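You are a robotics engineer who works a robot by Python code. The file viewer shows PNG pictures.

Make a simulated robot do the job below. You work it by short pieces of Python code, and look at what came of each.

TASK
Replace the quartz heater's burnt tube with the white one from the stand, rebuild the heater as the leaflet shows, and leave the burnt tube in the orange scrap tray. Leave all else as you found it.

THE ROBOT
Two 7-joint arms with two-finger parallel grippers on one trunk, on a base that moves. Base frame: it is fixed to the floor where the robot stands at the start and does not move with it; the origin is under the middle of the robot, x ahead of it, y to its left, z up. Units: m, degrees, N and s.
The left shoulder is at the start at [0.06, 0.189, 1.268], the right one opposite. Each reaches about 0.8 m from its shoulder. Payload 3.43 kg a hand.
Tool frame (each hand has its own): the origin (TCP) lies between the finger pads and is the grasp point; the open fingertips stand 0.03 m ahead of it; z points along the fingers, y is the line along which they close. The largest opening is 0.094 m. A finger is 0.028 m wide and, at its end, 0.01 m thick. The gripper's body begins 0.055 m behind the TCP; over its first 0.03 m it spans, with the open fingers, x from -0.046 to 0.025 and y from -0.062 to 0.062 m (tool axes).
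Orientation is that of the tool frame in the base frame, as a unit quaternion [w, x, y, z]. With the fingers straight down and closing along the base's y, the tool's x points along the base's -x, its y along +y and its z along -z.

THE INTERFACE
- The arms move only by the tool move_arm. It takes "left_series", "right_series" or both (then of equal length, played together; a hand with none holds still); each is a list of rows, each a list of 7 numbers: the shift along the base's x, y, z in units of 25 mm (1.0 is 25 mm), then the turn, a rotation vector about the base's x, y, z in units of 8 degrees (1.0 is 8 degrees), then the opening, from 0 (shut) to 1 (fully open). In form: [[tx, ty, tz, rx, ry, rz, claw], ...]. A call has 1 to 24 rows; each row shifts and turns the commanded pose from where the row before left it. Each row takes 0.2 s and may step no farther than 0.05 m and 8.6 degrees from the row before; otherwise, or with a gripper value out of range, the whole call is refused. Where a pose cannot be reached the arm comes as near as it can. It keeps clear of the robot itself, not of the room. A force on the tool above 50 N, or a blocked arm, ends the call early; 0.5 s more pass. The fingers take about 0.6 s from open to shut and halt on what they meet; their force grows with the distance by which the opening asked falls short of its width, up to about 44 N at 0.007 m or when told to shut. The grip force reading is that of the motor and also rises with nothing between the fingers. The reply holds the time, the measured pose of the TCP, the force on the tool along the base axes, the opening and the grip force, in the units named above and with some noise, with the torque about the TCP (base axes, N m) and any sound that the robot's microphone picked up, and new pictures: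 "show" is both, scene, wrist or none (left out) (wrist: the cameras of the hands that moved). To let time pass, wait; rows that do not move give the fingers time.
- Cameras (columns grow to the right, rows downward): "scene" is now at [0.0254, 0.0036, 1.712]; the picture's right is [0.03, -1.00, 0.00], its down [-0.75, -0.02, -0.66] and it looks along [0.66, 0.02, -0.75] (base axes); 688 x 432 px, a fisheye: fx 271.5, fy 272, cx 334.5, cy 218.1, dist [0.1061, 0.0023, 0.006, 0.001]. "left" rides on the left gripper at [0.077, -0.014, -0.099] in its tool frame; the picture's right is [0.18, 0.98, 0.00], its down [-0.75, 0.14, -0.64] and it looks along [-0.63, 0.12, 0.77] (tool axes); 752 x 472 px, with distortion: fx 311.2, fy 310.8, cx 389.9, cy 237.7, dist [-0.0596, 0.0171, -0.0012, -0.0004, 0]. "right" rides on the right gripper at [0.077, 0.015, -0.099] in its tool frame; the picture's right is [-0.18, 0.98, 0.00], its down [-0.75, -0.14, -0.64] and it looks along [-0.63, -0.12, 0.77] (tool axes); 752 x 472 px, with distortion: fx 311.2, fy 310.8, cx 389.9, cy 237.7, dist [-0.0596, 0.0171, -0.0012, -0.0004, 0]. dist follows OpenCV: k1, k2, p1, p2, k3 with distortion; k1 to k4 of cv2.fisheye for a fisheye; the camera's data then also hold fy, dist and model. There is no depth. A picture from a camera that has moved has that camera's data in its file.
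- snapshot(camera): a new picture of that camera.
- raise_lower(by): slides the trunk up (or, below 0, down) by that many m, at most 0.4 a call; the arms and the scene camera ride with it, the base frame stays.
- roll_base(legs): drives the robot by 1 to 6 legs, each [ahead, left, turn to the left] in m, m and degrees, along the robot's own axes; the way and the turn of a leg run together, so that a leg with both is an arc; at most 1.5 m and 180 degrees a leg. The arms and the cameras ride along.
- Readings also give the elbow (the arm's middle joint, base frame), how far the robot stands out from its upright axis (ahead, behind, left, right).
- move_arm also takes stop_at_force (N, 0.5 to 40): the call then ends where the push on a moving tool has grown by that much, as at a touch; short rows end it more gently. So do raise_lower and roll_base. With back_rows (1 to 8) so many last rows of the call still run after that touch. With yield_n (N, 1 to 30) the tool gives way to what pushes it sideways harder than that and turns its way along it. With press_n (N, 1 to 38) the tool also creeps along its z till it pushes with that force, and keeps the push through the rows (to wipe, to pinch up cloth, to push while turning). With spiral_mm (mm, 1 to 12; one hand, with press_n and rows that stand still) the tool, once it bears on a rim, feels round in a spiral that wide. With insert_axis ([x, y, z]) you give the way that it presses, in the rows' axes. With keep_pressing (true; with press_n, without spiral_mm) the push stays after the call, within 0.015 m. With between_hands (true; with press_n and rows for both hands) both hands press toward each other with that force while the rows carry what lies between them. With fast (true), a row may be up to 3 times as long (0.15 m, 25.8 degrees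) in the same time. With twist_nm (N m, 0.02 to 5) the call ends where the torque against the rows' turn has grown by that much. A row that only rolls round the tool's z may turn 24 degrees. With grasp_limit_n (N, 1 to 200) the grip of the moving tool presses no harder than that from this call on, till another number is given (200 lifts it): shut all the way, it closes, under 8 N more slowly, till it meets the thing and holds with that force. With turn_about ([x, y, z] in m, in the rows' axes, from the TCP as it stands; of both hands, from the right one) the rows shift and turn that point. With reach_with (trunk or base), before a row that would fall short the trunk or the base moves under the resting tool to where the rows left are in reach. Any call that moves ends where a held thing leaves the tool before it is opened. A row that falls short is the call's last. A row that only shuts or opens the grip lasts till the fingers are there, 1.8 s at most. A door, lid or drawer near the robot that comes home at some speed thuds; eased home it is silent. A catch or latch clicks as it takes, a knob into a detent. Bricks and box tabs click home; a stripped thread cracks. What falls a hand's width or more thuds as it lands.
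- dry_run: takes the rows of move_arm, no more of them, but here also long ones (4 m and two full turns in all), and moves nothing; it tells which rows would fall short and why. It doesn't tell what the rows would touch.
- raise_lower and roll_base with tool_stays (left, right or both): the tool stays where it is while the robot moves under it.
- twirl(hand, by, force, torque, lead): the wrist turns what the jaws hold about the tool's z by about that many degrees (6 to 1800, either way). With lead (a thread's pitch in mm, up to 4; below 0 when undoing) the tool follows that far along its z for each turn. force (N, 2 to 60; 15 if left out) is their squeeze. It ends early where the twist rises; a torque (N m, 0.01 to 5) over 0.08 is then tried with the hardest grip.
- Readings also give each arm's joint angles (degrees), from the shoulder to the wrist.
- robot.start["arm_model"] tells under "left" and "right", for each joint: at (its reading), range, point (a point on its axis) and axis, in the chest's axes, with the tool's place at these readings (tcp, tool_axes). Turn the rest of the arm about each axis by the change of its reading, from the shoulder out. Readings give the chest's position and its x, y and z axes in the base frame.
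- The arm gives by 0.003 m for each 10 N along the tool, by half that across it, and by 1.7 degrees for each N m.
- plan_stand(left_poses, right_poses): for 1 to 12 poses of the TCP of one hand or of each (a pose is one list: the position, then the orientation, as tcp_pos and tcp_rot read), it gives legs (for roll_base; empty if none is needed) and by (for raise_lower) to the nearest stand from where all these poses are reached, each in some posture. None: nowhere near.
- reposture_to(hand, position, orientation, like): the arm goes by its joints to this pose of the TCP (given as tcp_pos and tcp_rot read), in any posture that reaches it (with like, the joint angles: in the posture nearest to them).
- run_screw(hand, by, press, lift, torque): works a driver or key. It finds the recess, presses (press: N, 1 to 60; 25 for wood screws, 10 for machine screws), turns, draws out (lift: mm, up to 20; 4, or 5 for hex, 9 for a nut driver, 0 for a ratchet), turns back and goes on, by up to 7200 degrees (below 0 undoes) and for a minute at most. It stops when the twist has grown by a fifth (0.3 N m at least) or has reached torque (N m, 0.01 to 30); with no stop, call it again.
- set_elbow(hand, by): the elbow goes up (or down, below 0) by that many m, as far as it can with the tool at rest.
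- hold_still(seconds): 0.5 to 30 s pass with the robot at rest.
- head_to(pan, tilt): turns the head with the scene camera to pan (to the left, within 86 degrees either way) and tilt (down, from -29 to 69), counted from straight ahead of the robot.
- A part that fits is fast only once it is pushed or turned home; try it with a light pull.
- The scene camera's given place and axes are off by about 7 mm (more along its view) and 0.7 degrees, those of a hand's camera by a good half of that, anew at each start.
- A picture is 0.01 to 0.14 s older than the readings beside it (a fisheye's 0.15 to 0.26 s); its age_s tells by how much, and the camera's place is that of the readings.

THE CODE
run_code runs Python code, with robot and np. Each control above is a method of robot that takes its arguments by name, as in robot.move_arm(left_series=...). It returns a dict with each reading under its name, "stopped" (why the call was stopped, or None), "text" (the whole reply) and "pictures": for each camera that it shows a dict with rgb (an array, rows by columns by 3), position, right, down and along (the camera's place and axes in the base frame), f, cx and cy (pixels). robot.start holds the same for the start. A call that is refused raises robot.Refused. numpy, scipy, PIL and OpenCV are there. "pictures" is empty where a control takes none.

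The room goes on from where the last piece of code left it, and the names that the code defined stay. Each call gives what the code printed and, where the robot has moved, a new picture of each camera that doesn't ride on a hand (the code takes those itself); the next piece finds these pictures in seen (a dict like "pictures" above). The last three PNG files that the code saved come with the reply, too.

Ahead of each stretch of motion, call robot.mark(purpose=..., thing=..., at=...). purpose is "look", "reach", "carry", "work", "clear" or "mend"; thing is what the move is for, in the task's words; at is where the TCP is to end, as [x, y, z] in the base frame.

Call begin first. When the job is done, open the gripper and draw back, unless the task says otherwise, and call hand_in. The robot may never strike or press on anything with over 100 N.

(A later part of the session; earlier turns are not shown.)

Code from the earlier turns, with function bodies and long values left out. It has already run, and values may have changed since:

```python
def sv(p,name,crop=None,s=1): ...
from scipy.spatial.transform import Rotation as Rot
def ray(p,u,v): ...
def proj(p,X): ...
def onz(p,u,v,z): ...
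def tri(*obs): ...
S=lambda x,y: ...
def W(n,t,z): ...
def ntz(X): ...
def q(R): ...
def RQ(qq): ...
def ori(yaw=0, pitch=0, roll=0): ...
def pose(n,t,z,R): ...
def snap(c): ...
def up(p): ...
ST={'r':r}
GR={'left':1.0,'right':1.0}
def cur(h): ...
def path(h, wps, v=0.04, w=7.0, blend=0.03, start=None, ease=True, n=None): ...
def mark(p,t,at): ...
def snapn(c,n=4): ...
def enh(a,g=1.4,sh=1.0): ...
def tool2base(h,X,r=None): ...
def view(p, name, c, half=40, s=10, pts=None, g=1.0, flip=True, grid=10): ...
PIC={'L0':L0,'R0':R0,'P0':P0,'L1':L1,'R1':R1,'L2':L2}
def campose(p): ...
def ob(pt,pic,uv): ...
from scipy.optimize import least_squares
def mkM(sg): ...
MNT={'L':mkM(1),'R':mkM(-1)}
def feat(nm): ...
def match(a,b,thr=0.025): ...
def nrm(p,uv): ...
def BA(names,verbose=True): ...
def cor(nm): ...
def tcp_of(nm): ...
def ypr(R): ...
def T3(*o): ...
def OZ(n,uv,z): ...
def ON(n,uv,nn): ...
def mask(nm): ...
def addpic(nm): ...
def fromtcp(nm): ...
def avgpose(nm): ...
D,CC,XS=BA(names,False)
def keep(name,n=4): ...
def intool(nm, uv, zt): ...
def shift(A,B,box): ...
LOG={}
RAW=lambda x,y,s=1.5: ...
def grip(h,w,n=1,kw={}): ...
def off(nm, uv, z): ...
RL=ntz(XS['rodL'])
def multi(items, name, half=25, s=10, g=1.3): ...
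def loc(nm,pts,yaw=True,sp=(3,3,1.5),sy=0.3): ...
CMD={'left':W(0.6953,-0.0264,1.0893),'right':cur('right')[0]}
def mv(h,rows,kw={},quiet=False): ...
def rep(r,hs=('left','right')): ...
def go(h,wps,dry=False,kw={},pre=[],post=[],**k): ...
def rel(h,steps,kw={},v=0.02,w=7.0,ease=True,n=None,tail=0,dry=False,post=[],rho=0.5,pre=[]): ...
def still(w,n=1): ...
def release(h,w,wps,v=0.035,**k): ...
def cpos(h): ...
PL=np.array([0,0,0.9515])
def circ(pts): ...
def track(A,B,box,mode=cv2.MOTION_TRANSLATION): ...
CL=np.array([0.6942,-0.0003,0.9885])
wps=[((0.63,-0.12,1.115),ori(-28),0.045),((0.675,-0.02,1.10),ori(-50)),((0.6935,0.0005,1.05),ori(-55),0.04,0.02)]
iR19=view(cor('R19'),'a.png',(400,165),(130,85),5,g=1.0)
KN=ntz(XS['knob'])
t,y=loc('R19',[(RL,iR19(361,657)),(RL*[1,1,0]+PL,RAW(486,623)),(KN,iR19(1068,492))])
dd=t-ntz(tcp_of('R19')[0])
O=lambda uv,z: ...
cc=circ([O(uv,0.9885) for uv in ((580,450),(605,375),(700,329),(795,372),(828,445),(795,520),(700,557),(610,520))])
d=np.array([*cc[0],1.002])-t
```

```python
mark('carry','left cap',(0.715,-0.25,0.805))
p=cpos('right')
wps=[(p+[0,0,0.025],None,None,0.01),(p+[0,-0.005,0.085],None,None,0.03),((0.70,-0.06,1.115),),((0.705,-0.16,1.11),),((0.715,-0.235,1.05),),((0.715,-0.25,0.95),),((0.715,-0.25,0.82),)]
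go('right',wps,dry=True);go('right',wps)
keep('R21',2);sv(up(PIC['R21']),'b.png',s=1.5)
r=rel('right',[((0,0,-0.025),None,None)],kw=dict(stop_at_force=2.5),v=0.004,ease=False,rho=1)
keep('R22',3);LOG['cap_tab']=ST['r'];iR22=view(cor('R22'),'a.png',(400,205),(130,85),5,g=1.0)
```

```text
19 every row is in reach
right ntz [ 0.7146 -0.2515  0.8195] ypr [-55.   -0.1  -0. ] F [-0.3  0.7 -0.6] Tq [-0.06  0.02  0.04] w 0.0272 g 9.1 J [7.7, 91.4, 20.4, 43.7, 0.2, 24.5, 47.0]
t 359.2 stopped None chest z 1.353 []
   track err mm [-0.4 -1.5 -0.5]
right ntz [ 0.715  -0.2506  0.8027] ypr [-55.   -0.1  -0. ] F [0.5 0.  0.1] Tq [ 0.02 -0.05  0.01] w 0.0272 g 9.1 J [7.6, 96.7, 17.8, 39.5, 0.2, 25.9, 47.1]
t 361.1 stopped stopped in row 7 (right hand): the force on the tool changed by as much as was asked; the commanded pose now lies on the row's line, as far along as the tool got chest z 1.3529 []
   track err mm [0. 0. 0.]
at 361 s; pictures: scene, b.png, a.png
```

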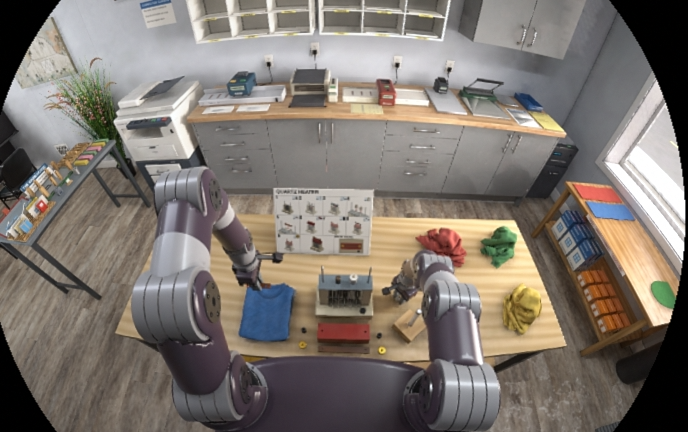

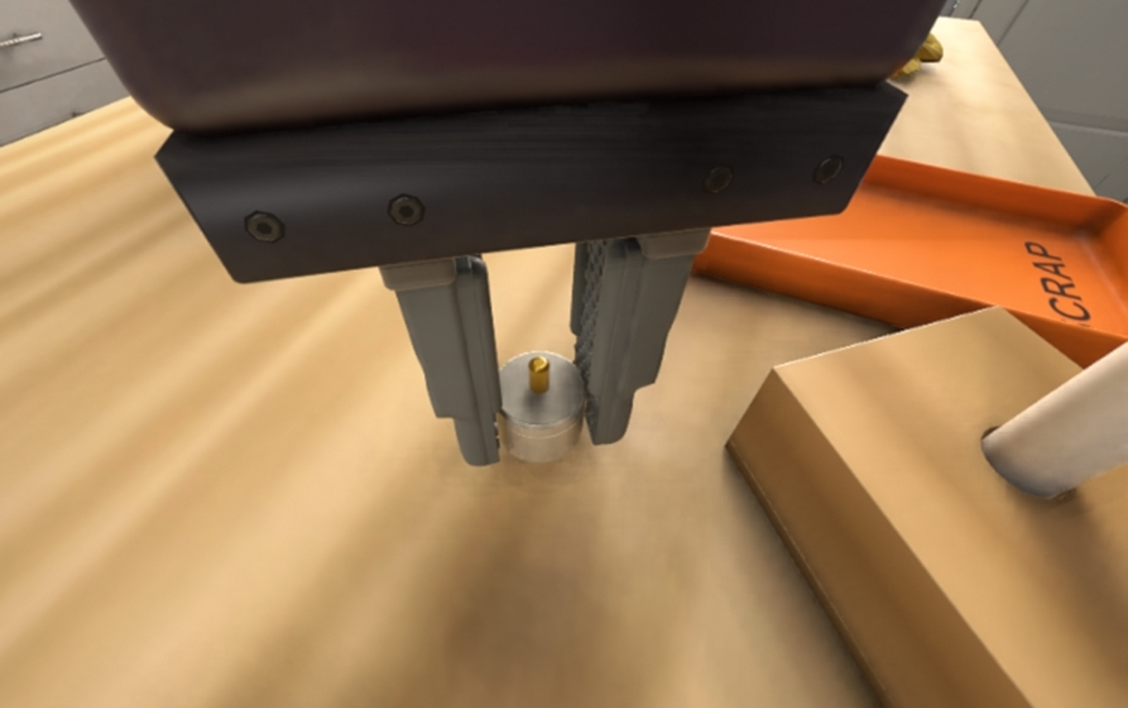

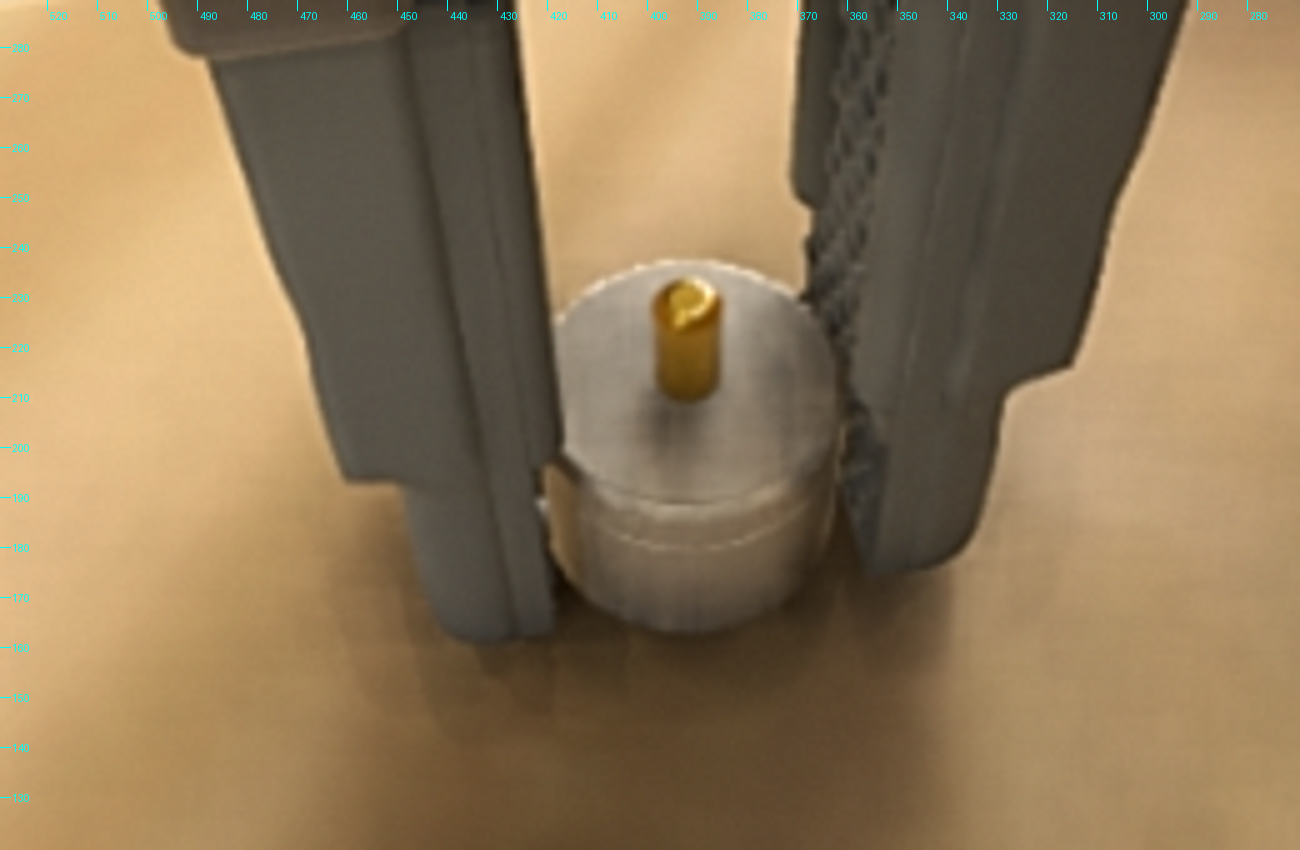

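```python
mark('reach','burnt tube',(CL[0],CL[1],0.997))
p=cpos('right')
wps=[(p+[0,0,0.035],None,None,0.015),((0.715,-0.25,0.95),),((0.712,-0.23,1.06),),((0.70,-0.15,1.115),None,0.036),((0.695,-0.05,1.11),),((0.6935,-0.001,1.075),),((0.6935,-0.001,1.035),ori(-55),0.032,0.02)]
release('right',0.04,wps)
keep('R23',5);sv(up(PIC['R23']),'b.png',s=1.5);iR23=view(cor('R23'),'a.png',(400,175),(130,85),5,g=1.0)
```

```text
right ntz [0.6945 0.0011 1.0323] ypr [-55.   -0.    0.1] F [-0.1 -0.3  0.6] Tq [ 0.01 -0.   -0.03] w 0.0329 g 0.0 J [-25.0, 50.6, 27.2, 71.2, 0.0, 30.8, 79.9]
t 366.1 stopped None chest z 1.3524 []
   track err mm [ 1.   2.1 -2.7]
at 366 s; pictures: scene, b.png, a.png
```

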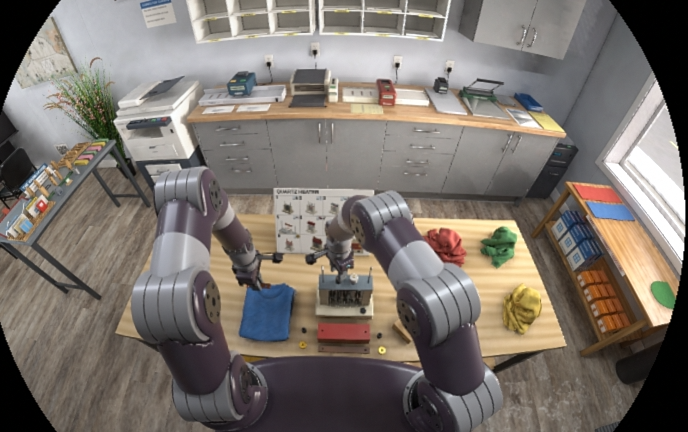

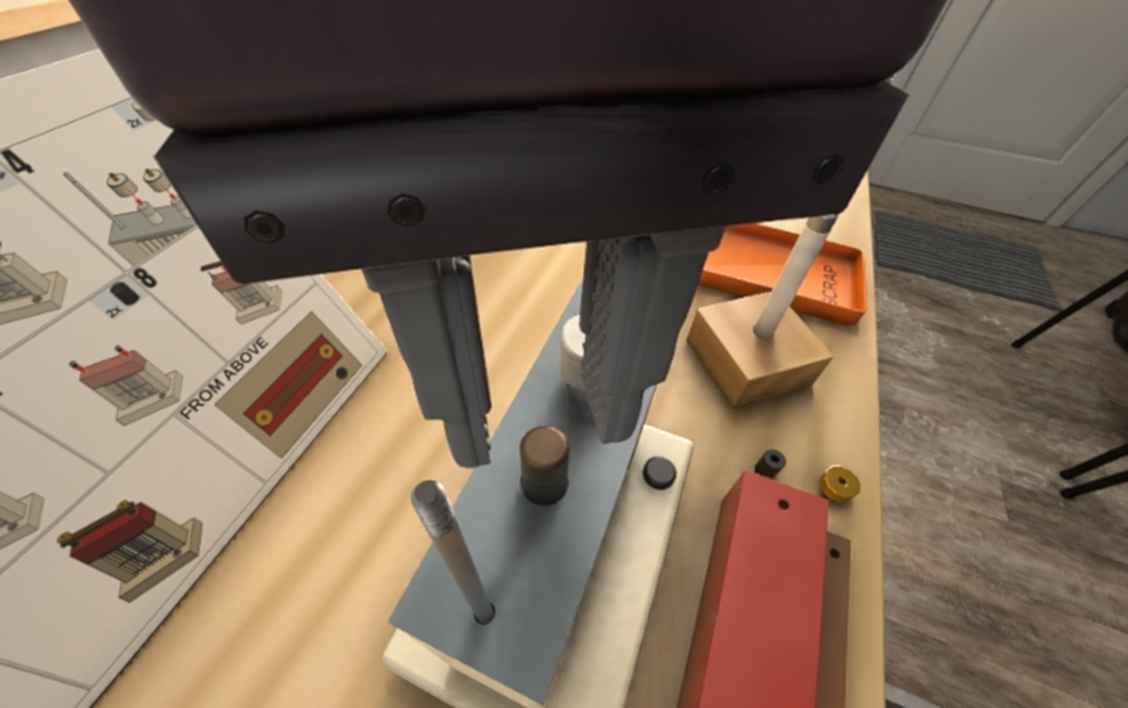

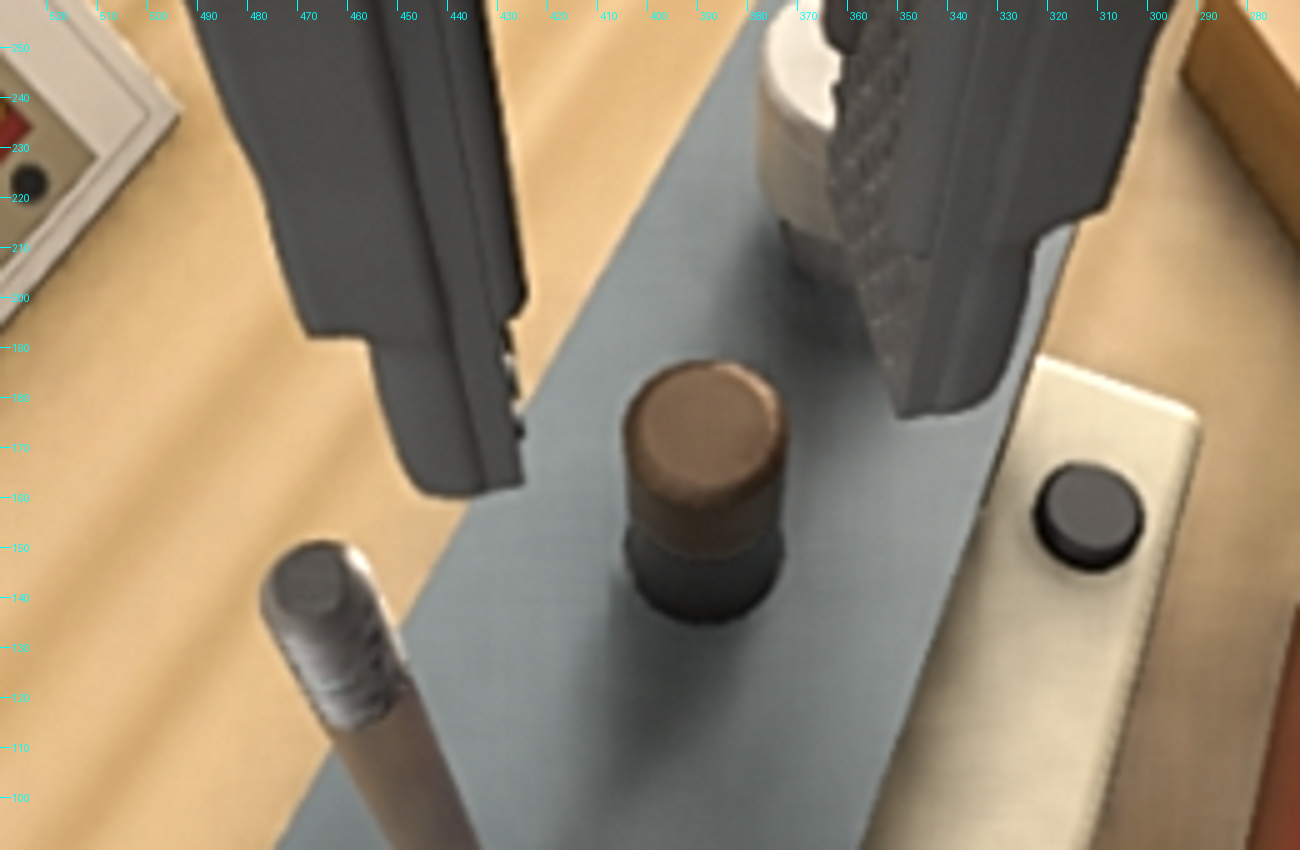

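```python
t,y=loc('R23',[(RL,iR23(307,582)),(RL*[1,1,0]+PL,RAW(484,613)),(KN,iR23(1091,509))])
dd=t-ntz(tcp_of('R23')[0]);O=lambda uv,z:OZ('R23',iR23(*uv),z-dd[2])+dd
print('hole',circ([O(uv,0.9515) for uv in ((623,548),(640,595),(705,625),(768,597),(787,548))]))
for z in (0.980,0.983,0.986): print('top',z,O((706,425),z),O((623,432),z-.0015),O((791,432),z-.0015))
# tray and new tube
print('new top',T3(('R9',RAW(584,533)),('R19',RAW(814,232)),('R5',RAW(155,520)),('R10',RAW(957,690))))
print('new foot',T3(('R9',RAW(572,591)),('R19',RAW(757,343)),('R5',RAW(268,586)),('R23',RAW(764,331)),('R21',RAW(1028,462))))
print('tray rim',T3(('R9',RAW(637,442)),('R10',RAW(822,520))),T3(('R9',RAW(744,423)),('R10',RAW(935,489))),T3(('R9',RAW(879,680)),('R23',RAW(865,250))))
for z in (0.789,): print([OZ('R9',RAW(*uv),z) for uv in ((634,441),(745,422),(881,682),(722,707))],OZ('R23',RAW(866,324),z),OZ('R23',RAW(865,248),z))
```

```text
loc R23 corr mm/deg [1.32 0.9  1.1  0.24] res px [ 0.1  0.  -0.2 -0.1  0.1  0.2] tcp [0.6953 0.0014 1.0339] ypr [-54.7711  -0.05     0.08  ]
hole (array([ 0.6946, -0.0011]), np.float64(0.010048030139249115))
top 0.98 [ 0.695  -0.0021  0.98  ] [0.7033 0.0016 0.9785] [ 0.6865 -0.0059  0.9785]
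top 0.983 [ 0.6944 -0.0007  0.983 ] [0.7025 0.003  0.9815] [ 0.686  -0.0043  0.9815]
top 0.986 [0.6937 0.0008 0.986 ] [0.7017 0.0044 0.9845] [ 0.6855 -0.0028  0.9845]
new top (array([ 0.5917, -0.273 ,  0.9467]), [0.0013, 0.0007, 0.0018, 0.0019])
new foot (array([ 0.5906, -0.2743,  0.8165]), [0.0004, 0.0017, 0.0023, 0.0013, 0.0018])
tray rim (array([ 0.7173, -0.3705,  0.7802]), [0.0036, 0.0036]) (array([ 0.7159, -0.4847,  0.7894]), [0.0001, 0.0001]) (array([ 0.4912, -0.482 ,  0.7958]), [0.0003, 0.0003])
[array([ 0.7179, -0.3675,  0.789 ]), array([ 0.7172, -0.4866,  0.789 ]), array([ 0.4898, -0.4871,  0.789 ]), array([ 0.4998, -0.3648,  0.789 ])] [ 0.4883 -0.3581  0.789 ] [ 0.4874 -0.4974  0.789 ]
at 366 s; pictures: none, as the robot has not moved
```

```python
def intoolx(nm,uv,x):
    m,Rm=MNT[nm[0]];d,Rd=D[nm[0]];o=m+Rm.apply(d);v=(Rm*Rd).apply(nrm(PIC[nm],uv)[0]);return o+v*(x-o[0])/v[0]
print('lip end',intoolx('R23',iR23(512,316),0.014),intoolx('R23',iR23(526,298),0.012),'step',intoolx('R23',iR23(370,340),0.014),'tip',intoolx('R23',iR23(524,484),0.0131))
HOLE=np.array([0.6945,-0.0008,0.9515])
d=np.array([0.6944,-0.0007,0.997])-t
r=rel('right',[((d[0],d[1],-0.015),None,0.03),(d,None,0.027)],v=0.011,post=still(0,3),kw=dict(grasp_limit_n=12))
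keep('R24',4);LOG['tube_on']=ST['r'];iR24=view(cor('R24'),'a.png',(400,205),(130,85),5,g=1.0)
```

```text
lip end [0.014  0.0159 0.0006] [0.012  0.0146 0.0016] step [0.014  0.0264 0.0008] tip [0.0131 0.0173 0.0292]
right ntz [ 0.692  -0.0001  0.9962] ypr [-55.   -0.1  -0.2] F [0.5 0.3 1.2] Tq [ 0.09 -0.09 -0.01] w 0.0171 g 11.1 J [-24.9, 56.2, 27.6, 67.8, 0.0, 28.4, 79.8]
t 370.0 stopped None chest z 1.3524 []
   track err mm [-1.1  2.  -0.5]
at 370 s; pictures: scene, a.png
```

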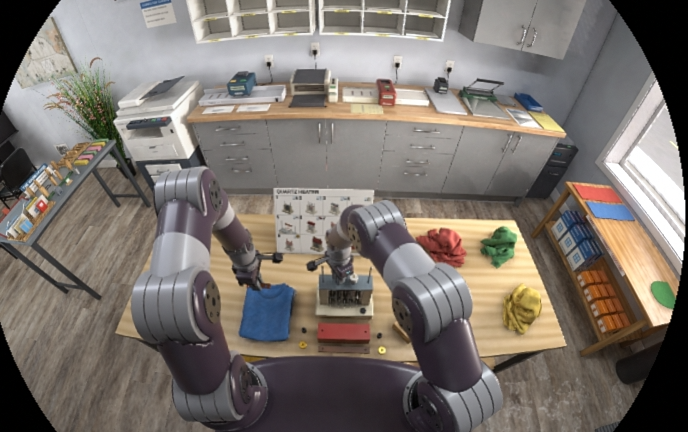

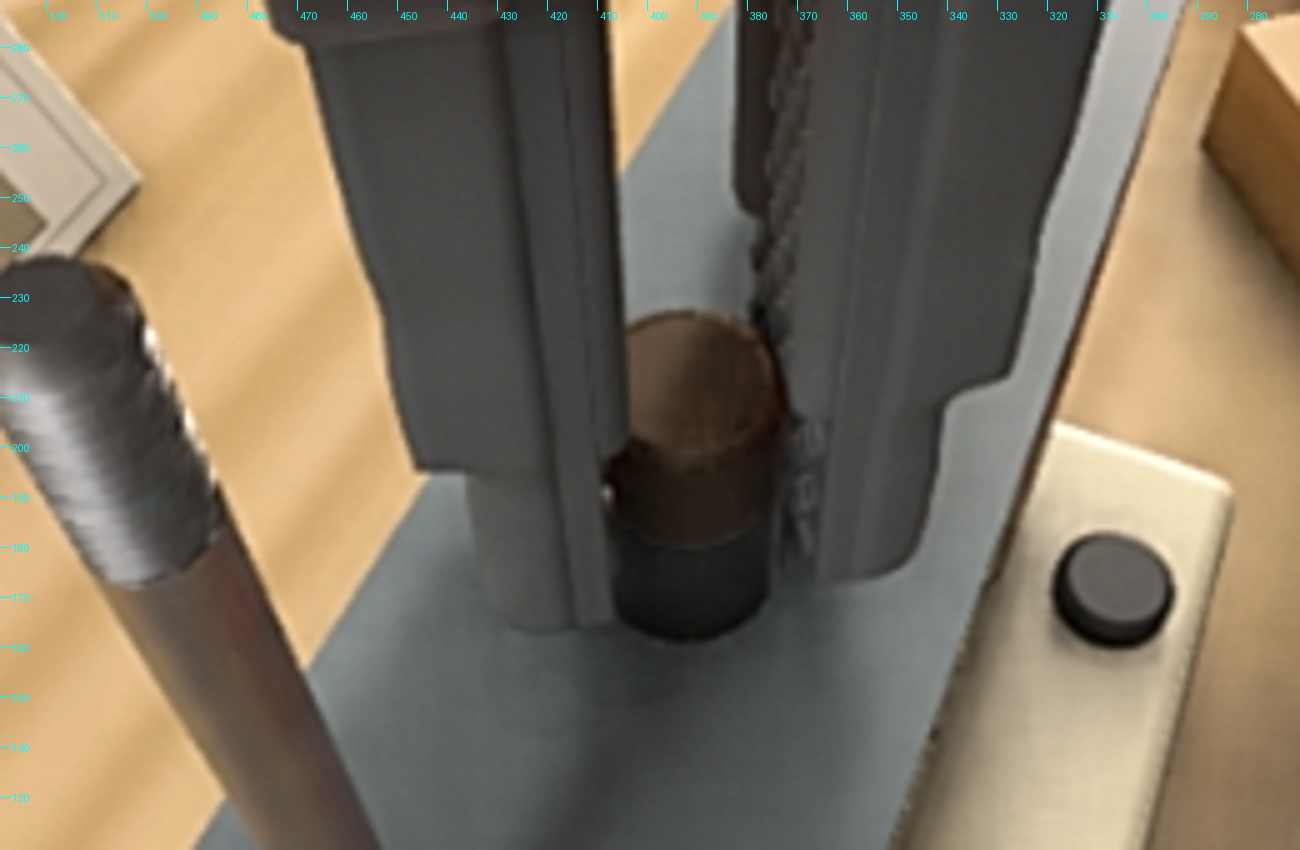

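```python
mark('carry','burnt tube',(0.53,-0.427,0.805))
r=rel('right',[((0,0,0.152),None,None)],v=0.012,rho=1,kw=dict(stop_at_force=5),ease=False)
keep('R25',4);keep('P4',4);LOG['tube_up']=ST['r'];iR25=view(cor('R25'),'a.png',(400,145),(130,85),5,g=1.0);sv(PIC['P4'],'b.png',(290,230,400,330),8)
```

```text
right ntz [ 0.6923 -0.0012  1.1468] ypr [-55.   -0.1  -0.2] F [0.2 0.9 0.2] Tq [ 0.01 -0.01 -0.01] w 0.0171 g 10.8 J [-24.8, 35.5, 24.0, 78.7, -0.1, 41.8, 79.8]
t 376.6 stopped None chest z 1.3524 []
   track err mm [-0.7  0.9 -1.9]
at 377 s; pictures: scene, a.png, b.png
```

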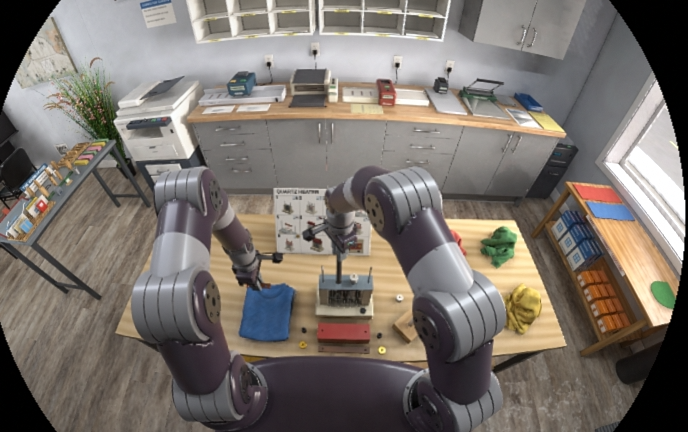

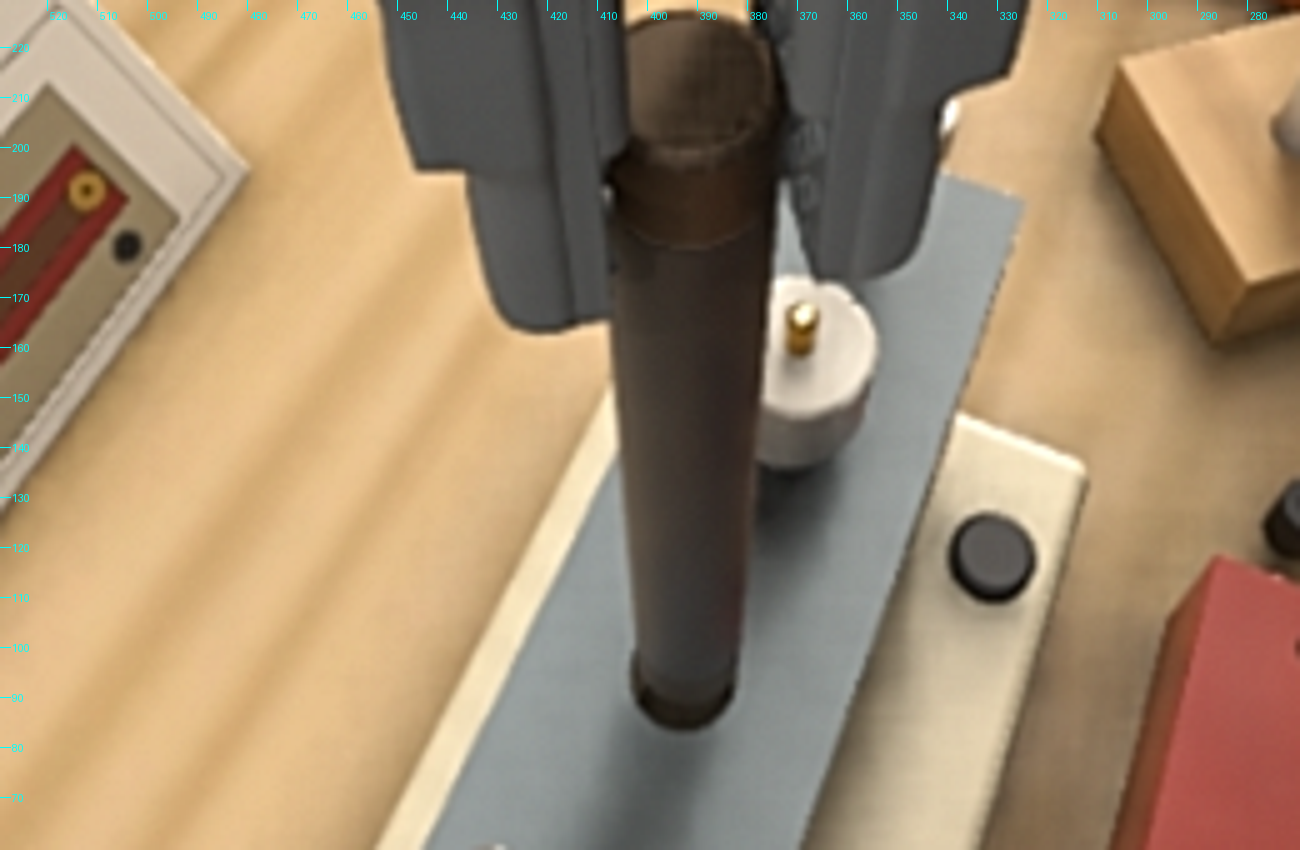

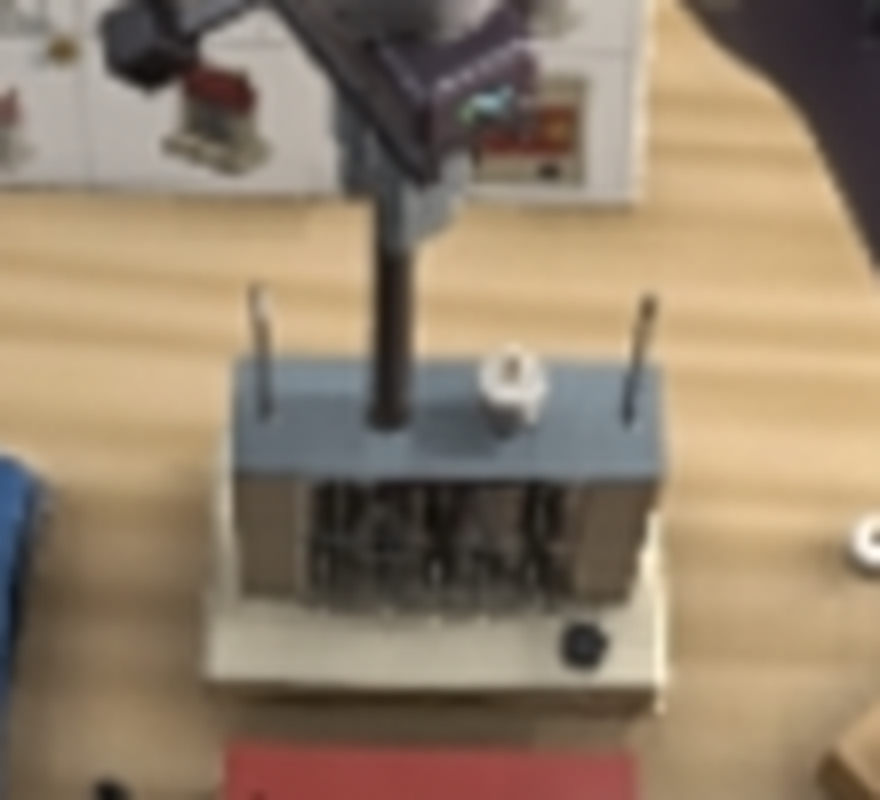

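```python
print(intoolx('R25',iR25(697,165),0.009),intoolx('R25',iR25(692,249),0.009),intoolx('R25',iR25(684,699),0.009),intoolx('R25',iR25(684,731),0.009))
p=cor('R25');th=np.linspace(0,2*np.pi,24)
i=view(p,'a.png',(393,92),(28,24),18,proj(p,[W(*(HOLE+[0.01*np.cos(a)-.0013,0.01*np.sin(a)-.0009,0])) for a in th]),g=2.0)
# plan of the lay-down
Ltube=0.167
print(dry:=go('right',[(cpos('right')+[0,0,0.025],),((0.62,-0.02,1.18),),((0.56,-0.15,1.18),ori(-35,10)),((0.54,-0.33,1.12),ori(-12,35)),((0.535,-0.427,0.93),ori(0,50)),((0.515,-0.427,0.805),ori(0,50))],dry=True))
```

```text
[0.009  0.0009 0.0126] [0.009  0.0014 0.0265] [0.009  0.003  0.1755] [0.009  0.0032 0.1964]
21 right hand would fall short: row 10, 11, 12, 13, 14, 15, 16, 17, 19, 20 (row 10: joint 2, 7 at its end (1 is at the shoulder); short by 0.022 m and 4.0 degrees; another posture of the arm reaches the last pose; with reach_with the robot looks for a place from which the rows are in reach)
None
at 377 s; pictures: scene, a.png
```

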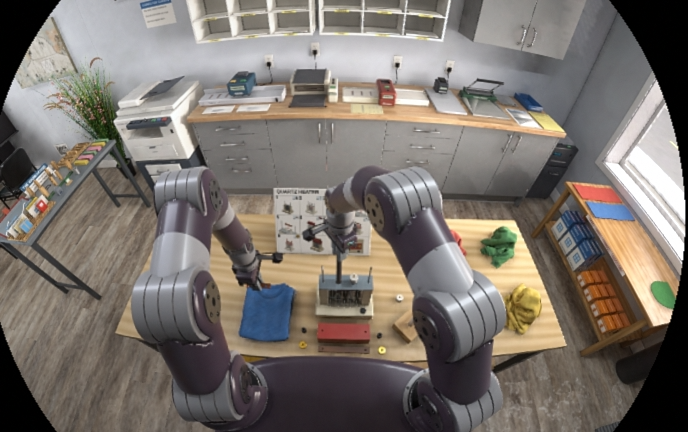

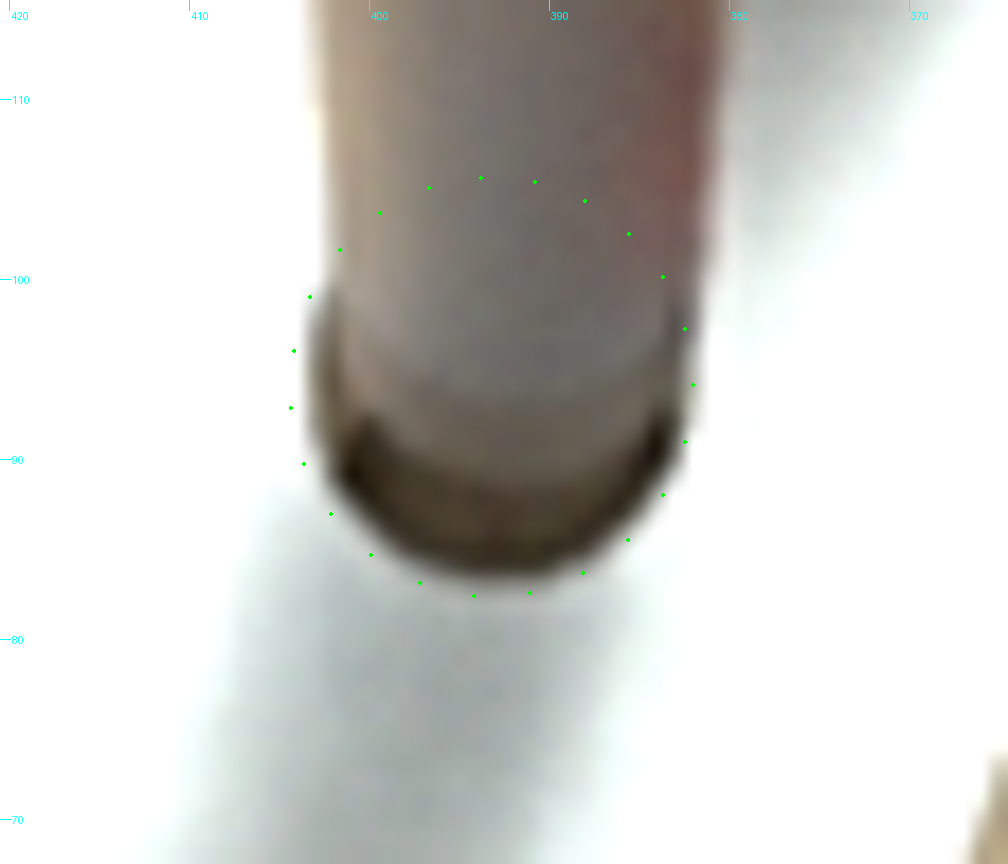

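```python
def laywps(yaw,pit,z0=0.775):
    R=ori(yaw,pit);u=np.array([np.cos(np.radians(yaw)),np.sin(np.radians(yaw)),0]);zt=ntz(R.apply([0,0,1.]))
    mid=np.array([0.603,-0.427,0]);tip=mid+u*0.0825+[0,0,z0+0.008]
    Lp=0.178-0.022;out=[]
    for el in np.linspace(90-pit,3.5,6):
        e=np.radians(el);piv=tip-u*Lp*np.cos(e)+np.array([0,0,Lp*np.sin(e)]);out.append(piv-zt*0.022)
    return R,out
for yaw,pit in((0,35),(-12,35),(-12,45),(0,45)):
    R,arc=laywps(yaw,pit);print(yaw,pit,arc[0],arc[-1])
    w=[(cpos('right')+[0,0,0.02],),((0.65,-0.02,1.185),),((0.64,-0.15,1.18),ori(-42,3)),((0.65,-0.33,1.14),ori(-25,10)),((0.62,-0.42,1.03),ori(yaw-4,pit*.65)),(arc[0]+[0,0,0.02],R)]
    go('right',w,dry=True)
    go('right',w+[(a,) for a in arc],dry=True,v=0.046)
```

```text
0 35 [ 0.5834 -0.427   0.9288] [ 0.5172 -0.427   0.8105]
17 every row is in reach
19 every row is in reach
-12 35 [ 0.5838 -0.4229  0.9288] [ 0.519  -0.4092  0.8105]
17 every row is in reach
19 every row is in reach
-12 45 [ 0.5606 -0.418   0.9089] [ 0.5162 -0.4085  0.8081]
18 right hand would fall short: row 18 (row 18: joint 3, 7 at its end (1 is at the shoulder); short by 0.015 m and 2.0 degrees; another posture of the arm reaches the last pose; with reach_with the robot looks for a place from which the rows are in reach)
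19 right hand would fall short: row 15, 16 (row 15: joint 3, 7 at its end (1 is at the shoulder); short by 0.012 m and 2.0 degrees; another posture of the arm reaches the last pose; with reach_with the robot looks for a place from which the rows are in reach)
0 45 [ 0.5596 -0.427   0.9089] [ 0.5142 -0.427   0.8081]
19 every row is in reach
20 every row is in reach
at 377 s; pictures: scene
```

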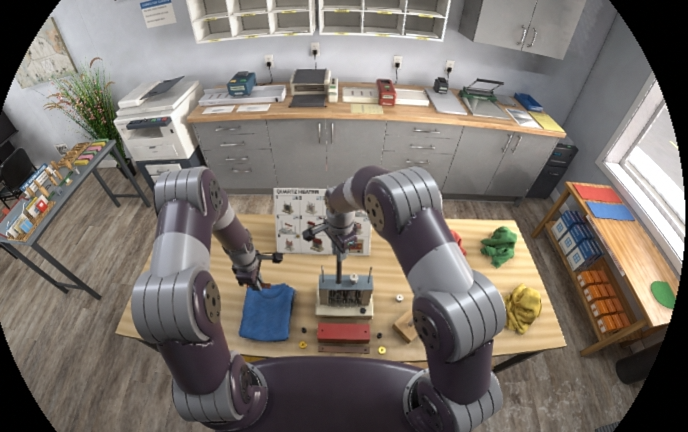

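```python
R,arc=laywps(0,38,z0=0.774)
w=[(cpos('right')+[0,0,0.02],None,None,0.02),((0.65,-0.02,1.185),),((0.64,-0.15,1.18),ori(-42,3)),((0.65,-0.33,1.14),ori(-25,10)),((0.62,-0.42,1.03),ori(-4,25)),(arc[0]+[0,0,0.015],R)]
go('right',w,dry=True);go('right',w)
keep('R26',3);sv(up(PIC['R26']),'b.png',s=1.5)
print(intoolx('R25',(391.3,88.6),0.009))
```

```text
18 every row is in reach
right ntz [ 0.5749 -0.4262  0.9368] ypr [ 0.  38.   0.2] F [-0.5 -0.3 -1. ] Tq [0.   0.07 0.  ] w 0.0171 g 10.7 J [54.2, 30.5, 92.6, 43.9, 108.7, 32.1, -159.6]
t 381.4 stopped None chest z 1.3339 []
   track err mm [-1.   0.8 -0.5]
[0.009  0.0019 0.1798]
at 381 s; pictures: scene, b.png
```

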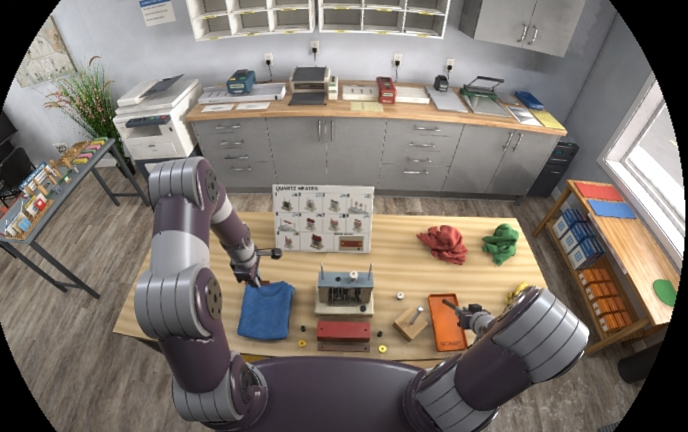

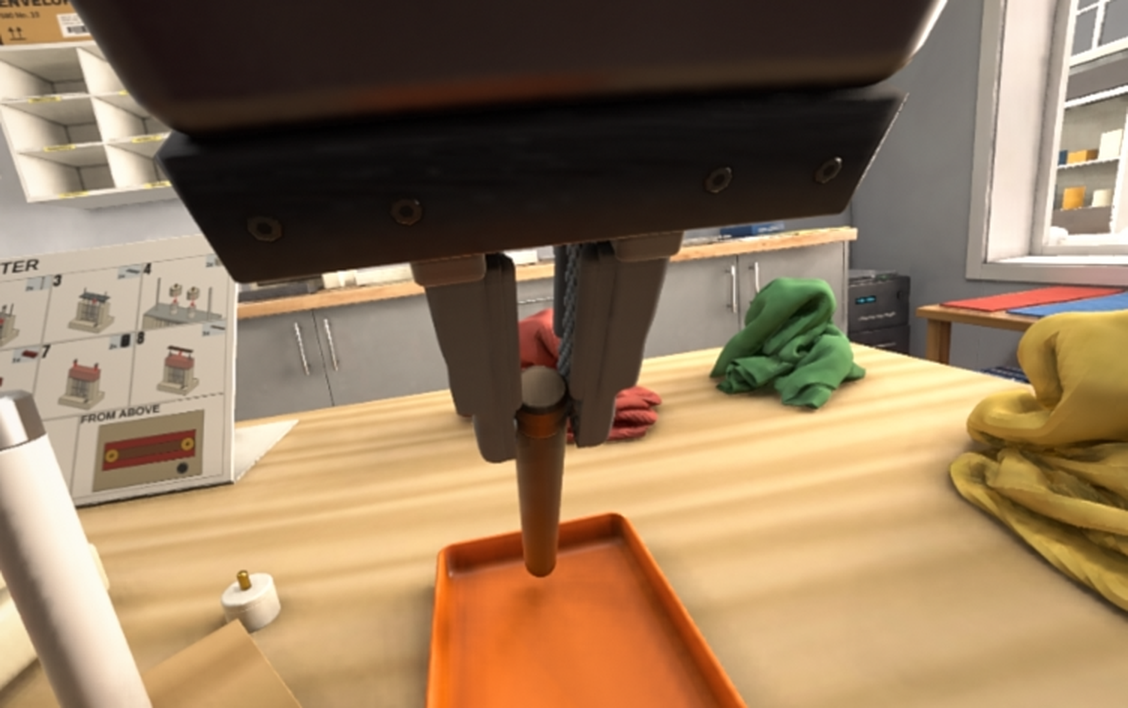

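```python
r=go('right',[(a,) for a in arc],v=0.012,kw=dict(stop_at_force=7,grasp_limit_n=9))
keep('R27',3);sv(up(PIC['R27']),'b.png',s=1.5)
```

```text
right ntz [ 0.5166 -0.4267  0.8088] ypr [ 0.1 37.9  0.4] F [0.6 0.6 1.4] Tq [-0.03 -0.16 -0.03] w 0.0171 g 11.7 J [65.0, 69.6, 82.2, 21.3, 105.7, 35.7, -168.8]
t 387.8 stopped None chest z 1.3366 []
   track err mm [ 0.3  0.3 -0.1]
at 388 s; pictures: scene, b.png
```

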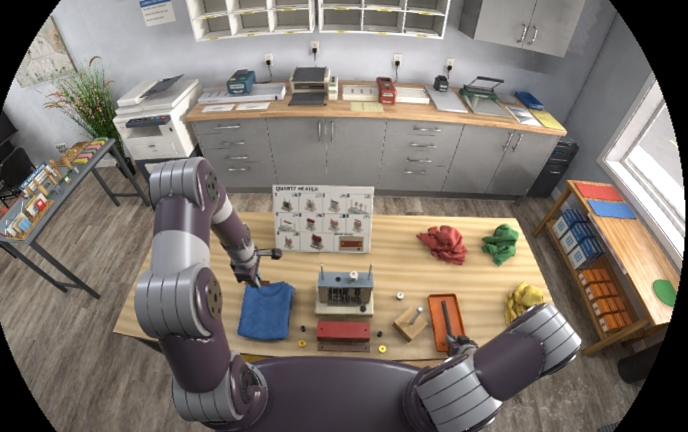

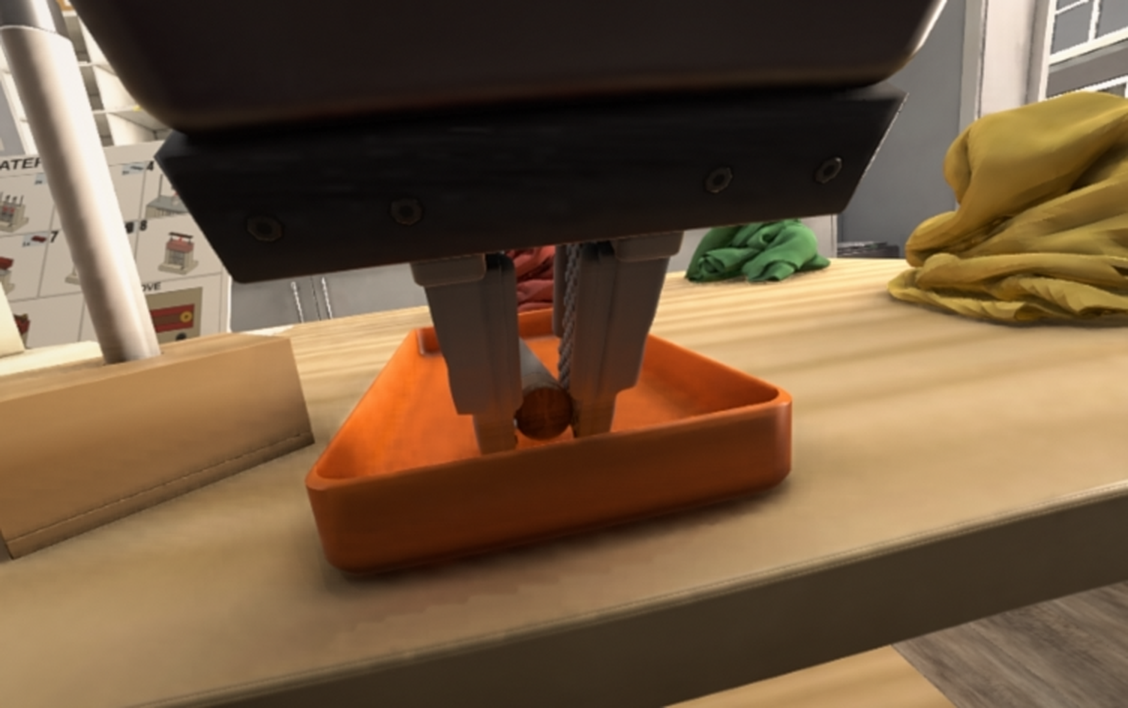

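```python
mark('reach','white tube',(0.5917,-0.273,0.953))
p=cpos('right')
wps=[(p+[0,0,0.035],None,None,0.016),((0.56,-0.425,0.92),ori(-10,24)),((0.59,-0.39,1.01),ori(-28,10)),((0.593,-0.31,1.03),ori(-48,0)),((0.5917,-0.273,1.0),ori(-55,0),0.036,0.02)]
GR['right']=0.032/0.094
go('right',wps,dry=True)
release('right',0.032,wps)
keep('R28',5);sv(up(PIC['R28']),'b.png',s=1.5);iR28=view(cor('R28'),'a.png',(400,150),(100,85),6,g=0.9)
```

```text
15 right hand would fall short: row 12 (row 12: joint 5 at its end (1 is at the shoulder); short by 0.011 m and 3.0 degrees; another posture of the arm reaches the last pose; with reach_with the robot looks for a place from which the rows are in reach)
right ntz [ 0.591  -0.3199  1.0251] ypr [-45.6   2.1  -0.3] F [ 0.1  0.3 -0.2] Tq [-0.03 -0.   -0.01] w 0.0319 g 0.1 J [21.6, 59.2, -9.5, 127.1, 145.2, -1.7, -121.5]
t 391.3 stopped None chest z 1.3409 ['right hand out of reach, approached as far as the arm can: row 14 (row 14: joint 5 at its end (1 is at the shoulder); short by 0.016 m and 4.0 degrees)']
   track err mm [ -0.7 -46.9  25.1]
at 391 s; pictures: scene, b.png, a.png
```

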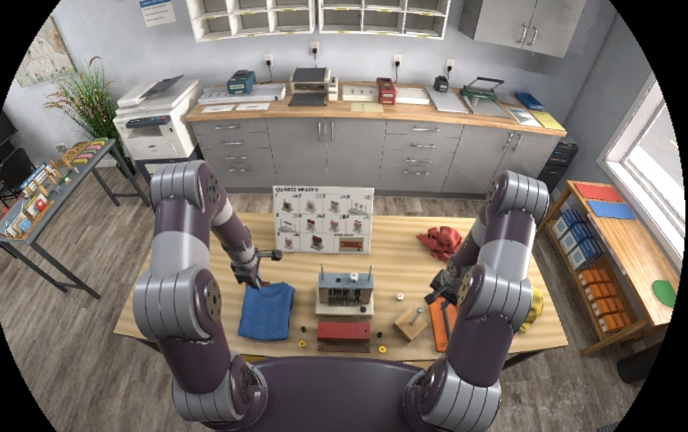

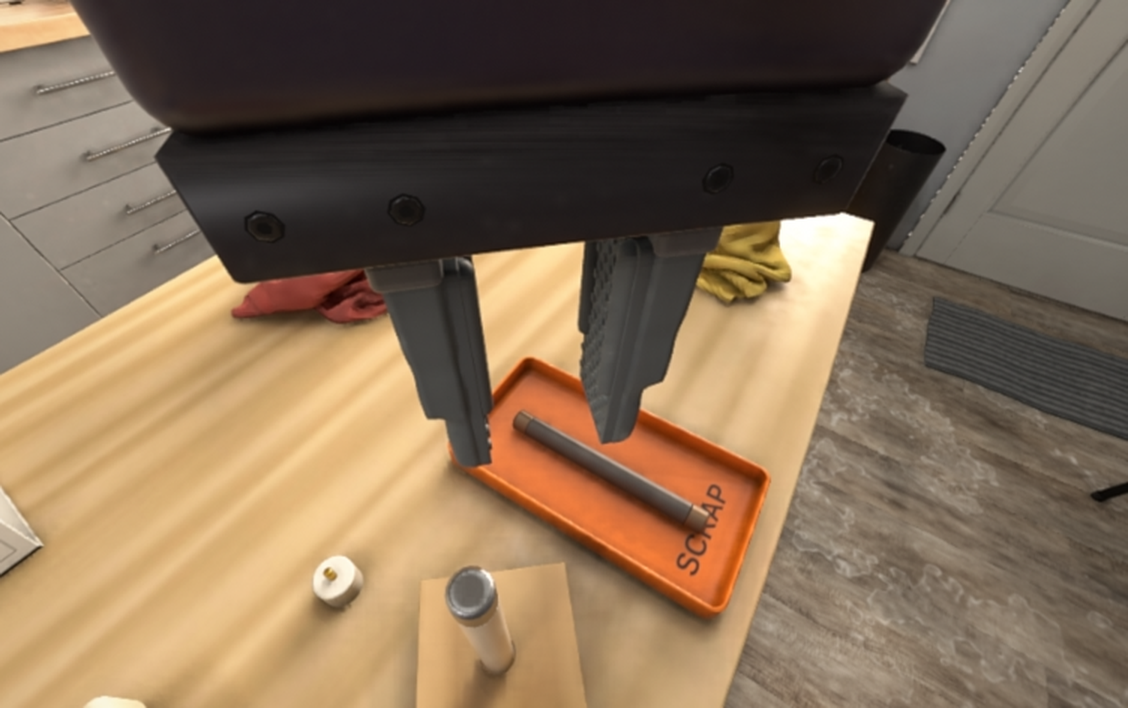

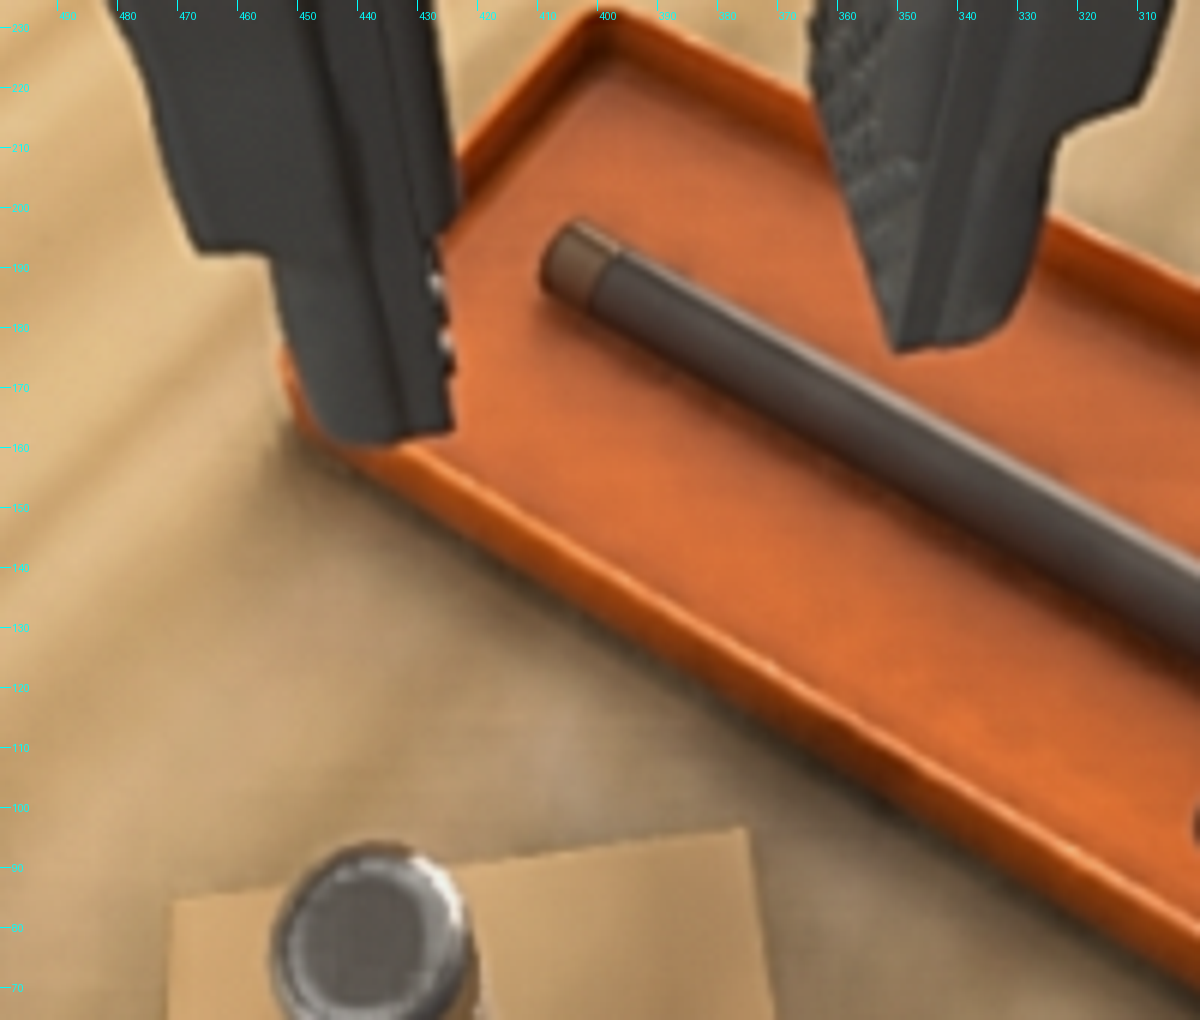

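```python
def fk(h,J,r=None):
    r=r or ST['r'];M=robot.start['arm_model'][h];p=np.array(M['tcp']);Rm=Rot.from_matrix(np.array(M['tool_axes']).T)
    for i in range(6,-1,-1):
        Ri=Rot.from_rotvec(np.array(M['axis'][i])/np.linalg.norm(M['axis'][i])*np.radians(J[i]-M['at'][i]));c=np.array(M['point'][i]);p=c+Ri.apply(p-c);Rm=Ri*Rm
    Rc=Rot.from_matrix(np.array(r['chest axes']).T);return np.array(r['chest position'])+Rc.apply(p),Rc*Rm
def ik(h,p,R,like,wt=0.02):
    def f(J):
        a,b=fk(h,J);return np.r_[(a-p)*1e3,(b*R.inv()).as_rotvec(degrees=True)*3,(J-like)*wt]
    return least_squares(f,np.array(like,float)).x
J0=np.array(ST['r']['right_joint angles']);print(ntz(fk('right',J0)[0]),ypr(fk('right',J0)[1]))
tgt=(0.5917,-0.273,1.02)
for like in([15,59,-9,125,0,5,40],[15,35,35,105,0,5,40]):
    J1=ik('right',W(*tgt),ori(-55),np.array(like));print(J1.round(1))
    for s in np.linspace(0,1,6): a,b=fk('right',J0+(J1-J0)*s);print('  ',ntz(a),ypr(b))
```

```text
[ 0.5903 -0.3194  1.0253] [-45.46   1.98  -0.15]
[ 14.4  59.   -7.6 127.4  -1.5   1.2  41.9]
   [ 0.5903 -0.3194  1.0253] [-45.46   1.98  -0.15]
   [ 0.5938 -0.3119  1.0243] [-47.38   2.46   0.18]
   [ 0.5964 -0.302   1.0233] [-49.29   2.32   0.8 ]
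   [ 0.5968 -0.2912  1.0222] [-51.19   1.58   1.16]
   [ 0.5949 -0.2811  1.0211] [-53.09   0.63   0.9 ]
   [ 0.5917 -0.273   1.02  ] [-55.    -0.01   0.  ]
[ 14.4  36.4  33.9 102.8  -0.3   6.8  40.8]
   [ 0.5903 -0.3194  1.0253] [-45.46   1.98  -0.15]
   [ 0.6034 -0.3115  1.0264] [-47.4    3.44   1.81]
   [ 0.6105 -0.2984  1.0265] [-49.29   3.02   3.81]
   [ 0.6096 -0.2845  1.0254] [-51.09   1.31   4.41]
   [ 0.6018 -0.275   1.0231] [-52.95  -0.23   2.97]
   [ 0.5917 -0.273   1.02  ] [-55.  -0.   0.]
at 391 s; pictures: none, as the robot has not moved
```

```python
mark('mend','white tube',tgt)
r=robot.reposture_to(hand='right',position=[float(x) for x in W(*tgt)],orientation=q(ori(-55)),like=[float(x) for x in J1]);ST['r']=r;rep(r);CMD['right']=W(*tgt)
keep('R29',5);sv(up(PIC['R29']),'b.png',s=1.5);iR29=view(cor('R29'),'a.png',(395,125),(70,70),8,g=0.9)
```

```text
left ntz [0.6201 0.2496 1.0685] ypr [90.6 -0.  -0.2] F [0.1 0.5 0.3] Tq [0.   0.   0.04] w 0.0152 g 12.9 J [10.9, 35.6, 14.1, 114.4, 0.2, 15.7, 79.5]
right ntz [ 0.5904 -0.2723  1.0196] ypr [-55.    0.8   1.4] F [ 0.2 -0.5  0.1] Tq [ 0.    0.01 -0.03] w 0.0319 g 0.1 J [14.8, 56.8, -11.6, 132.8, 50.2, 0.8, -10.1]
t 394.5 stopped None chest z 1.3204 []
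at 395 s; pictures: scene, b.png, a.png
```

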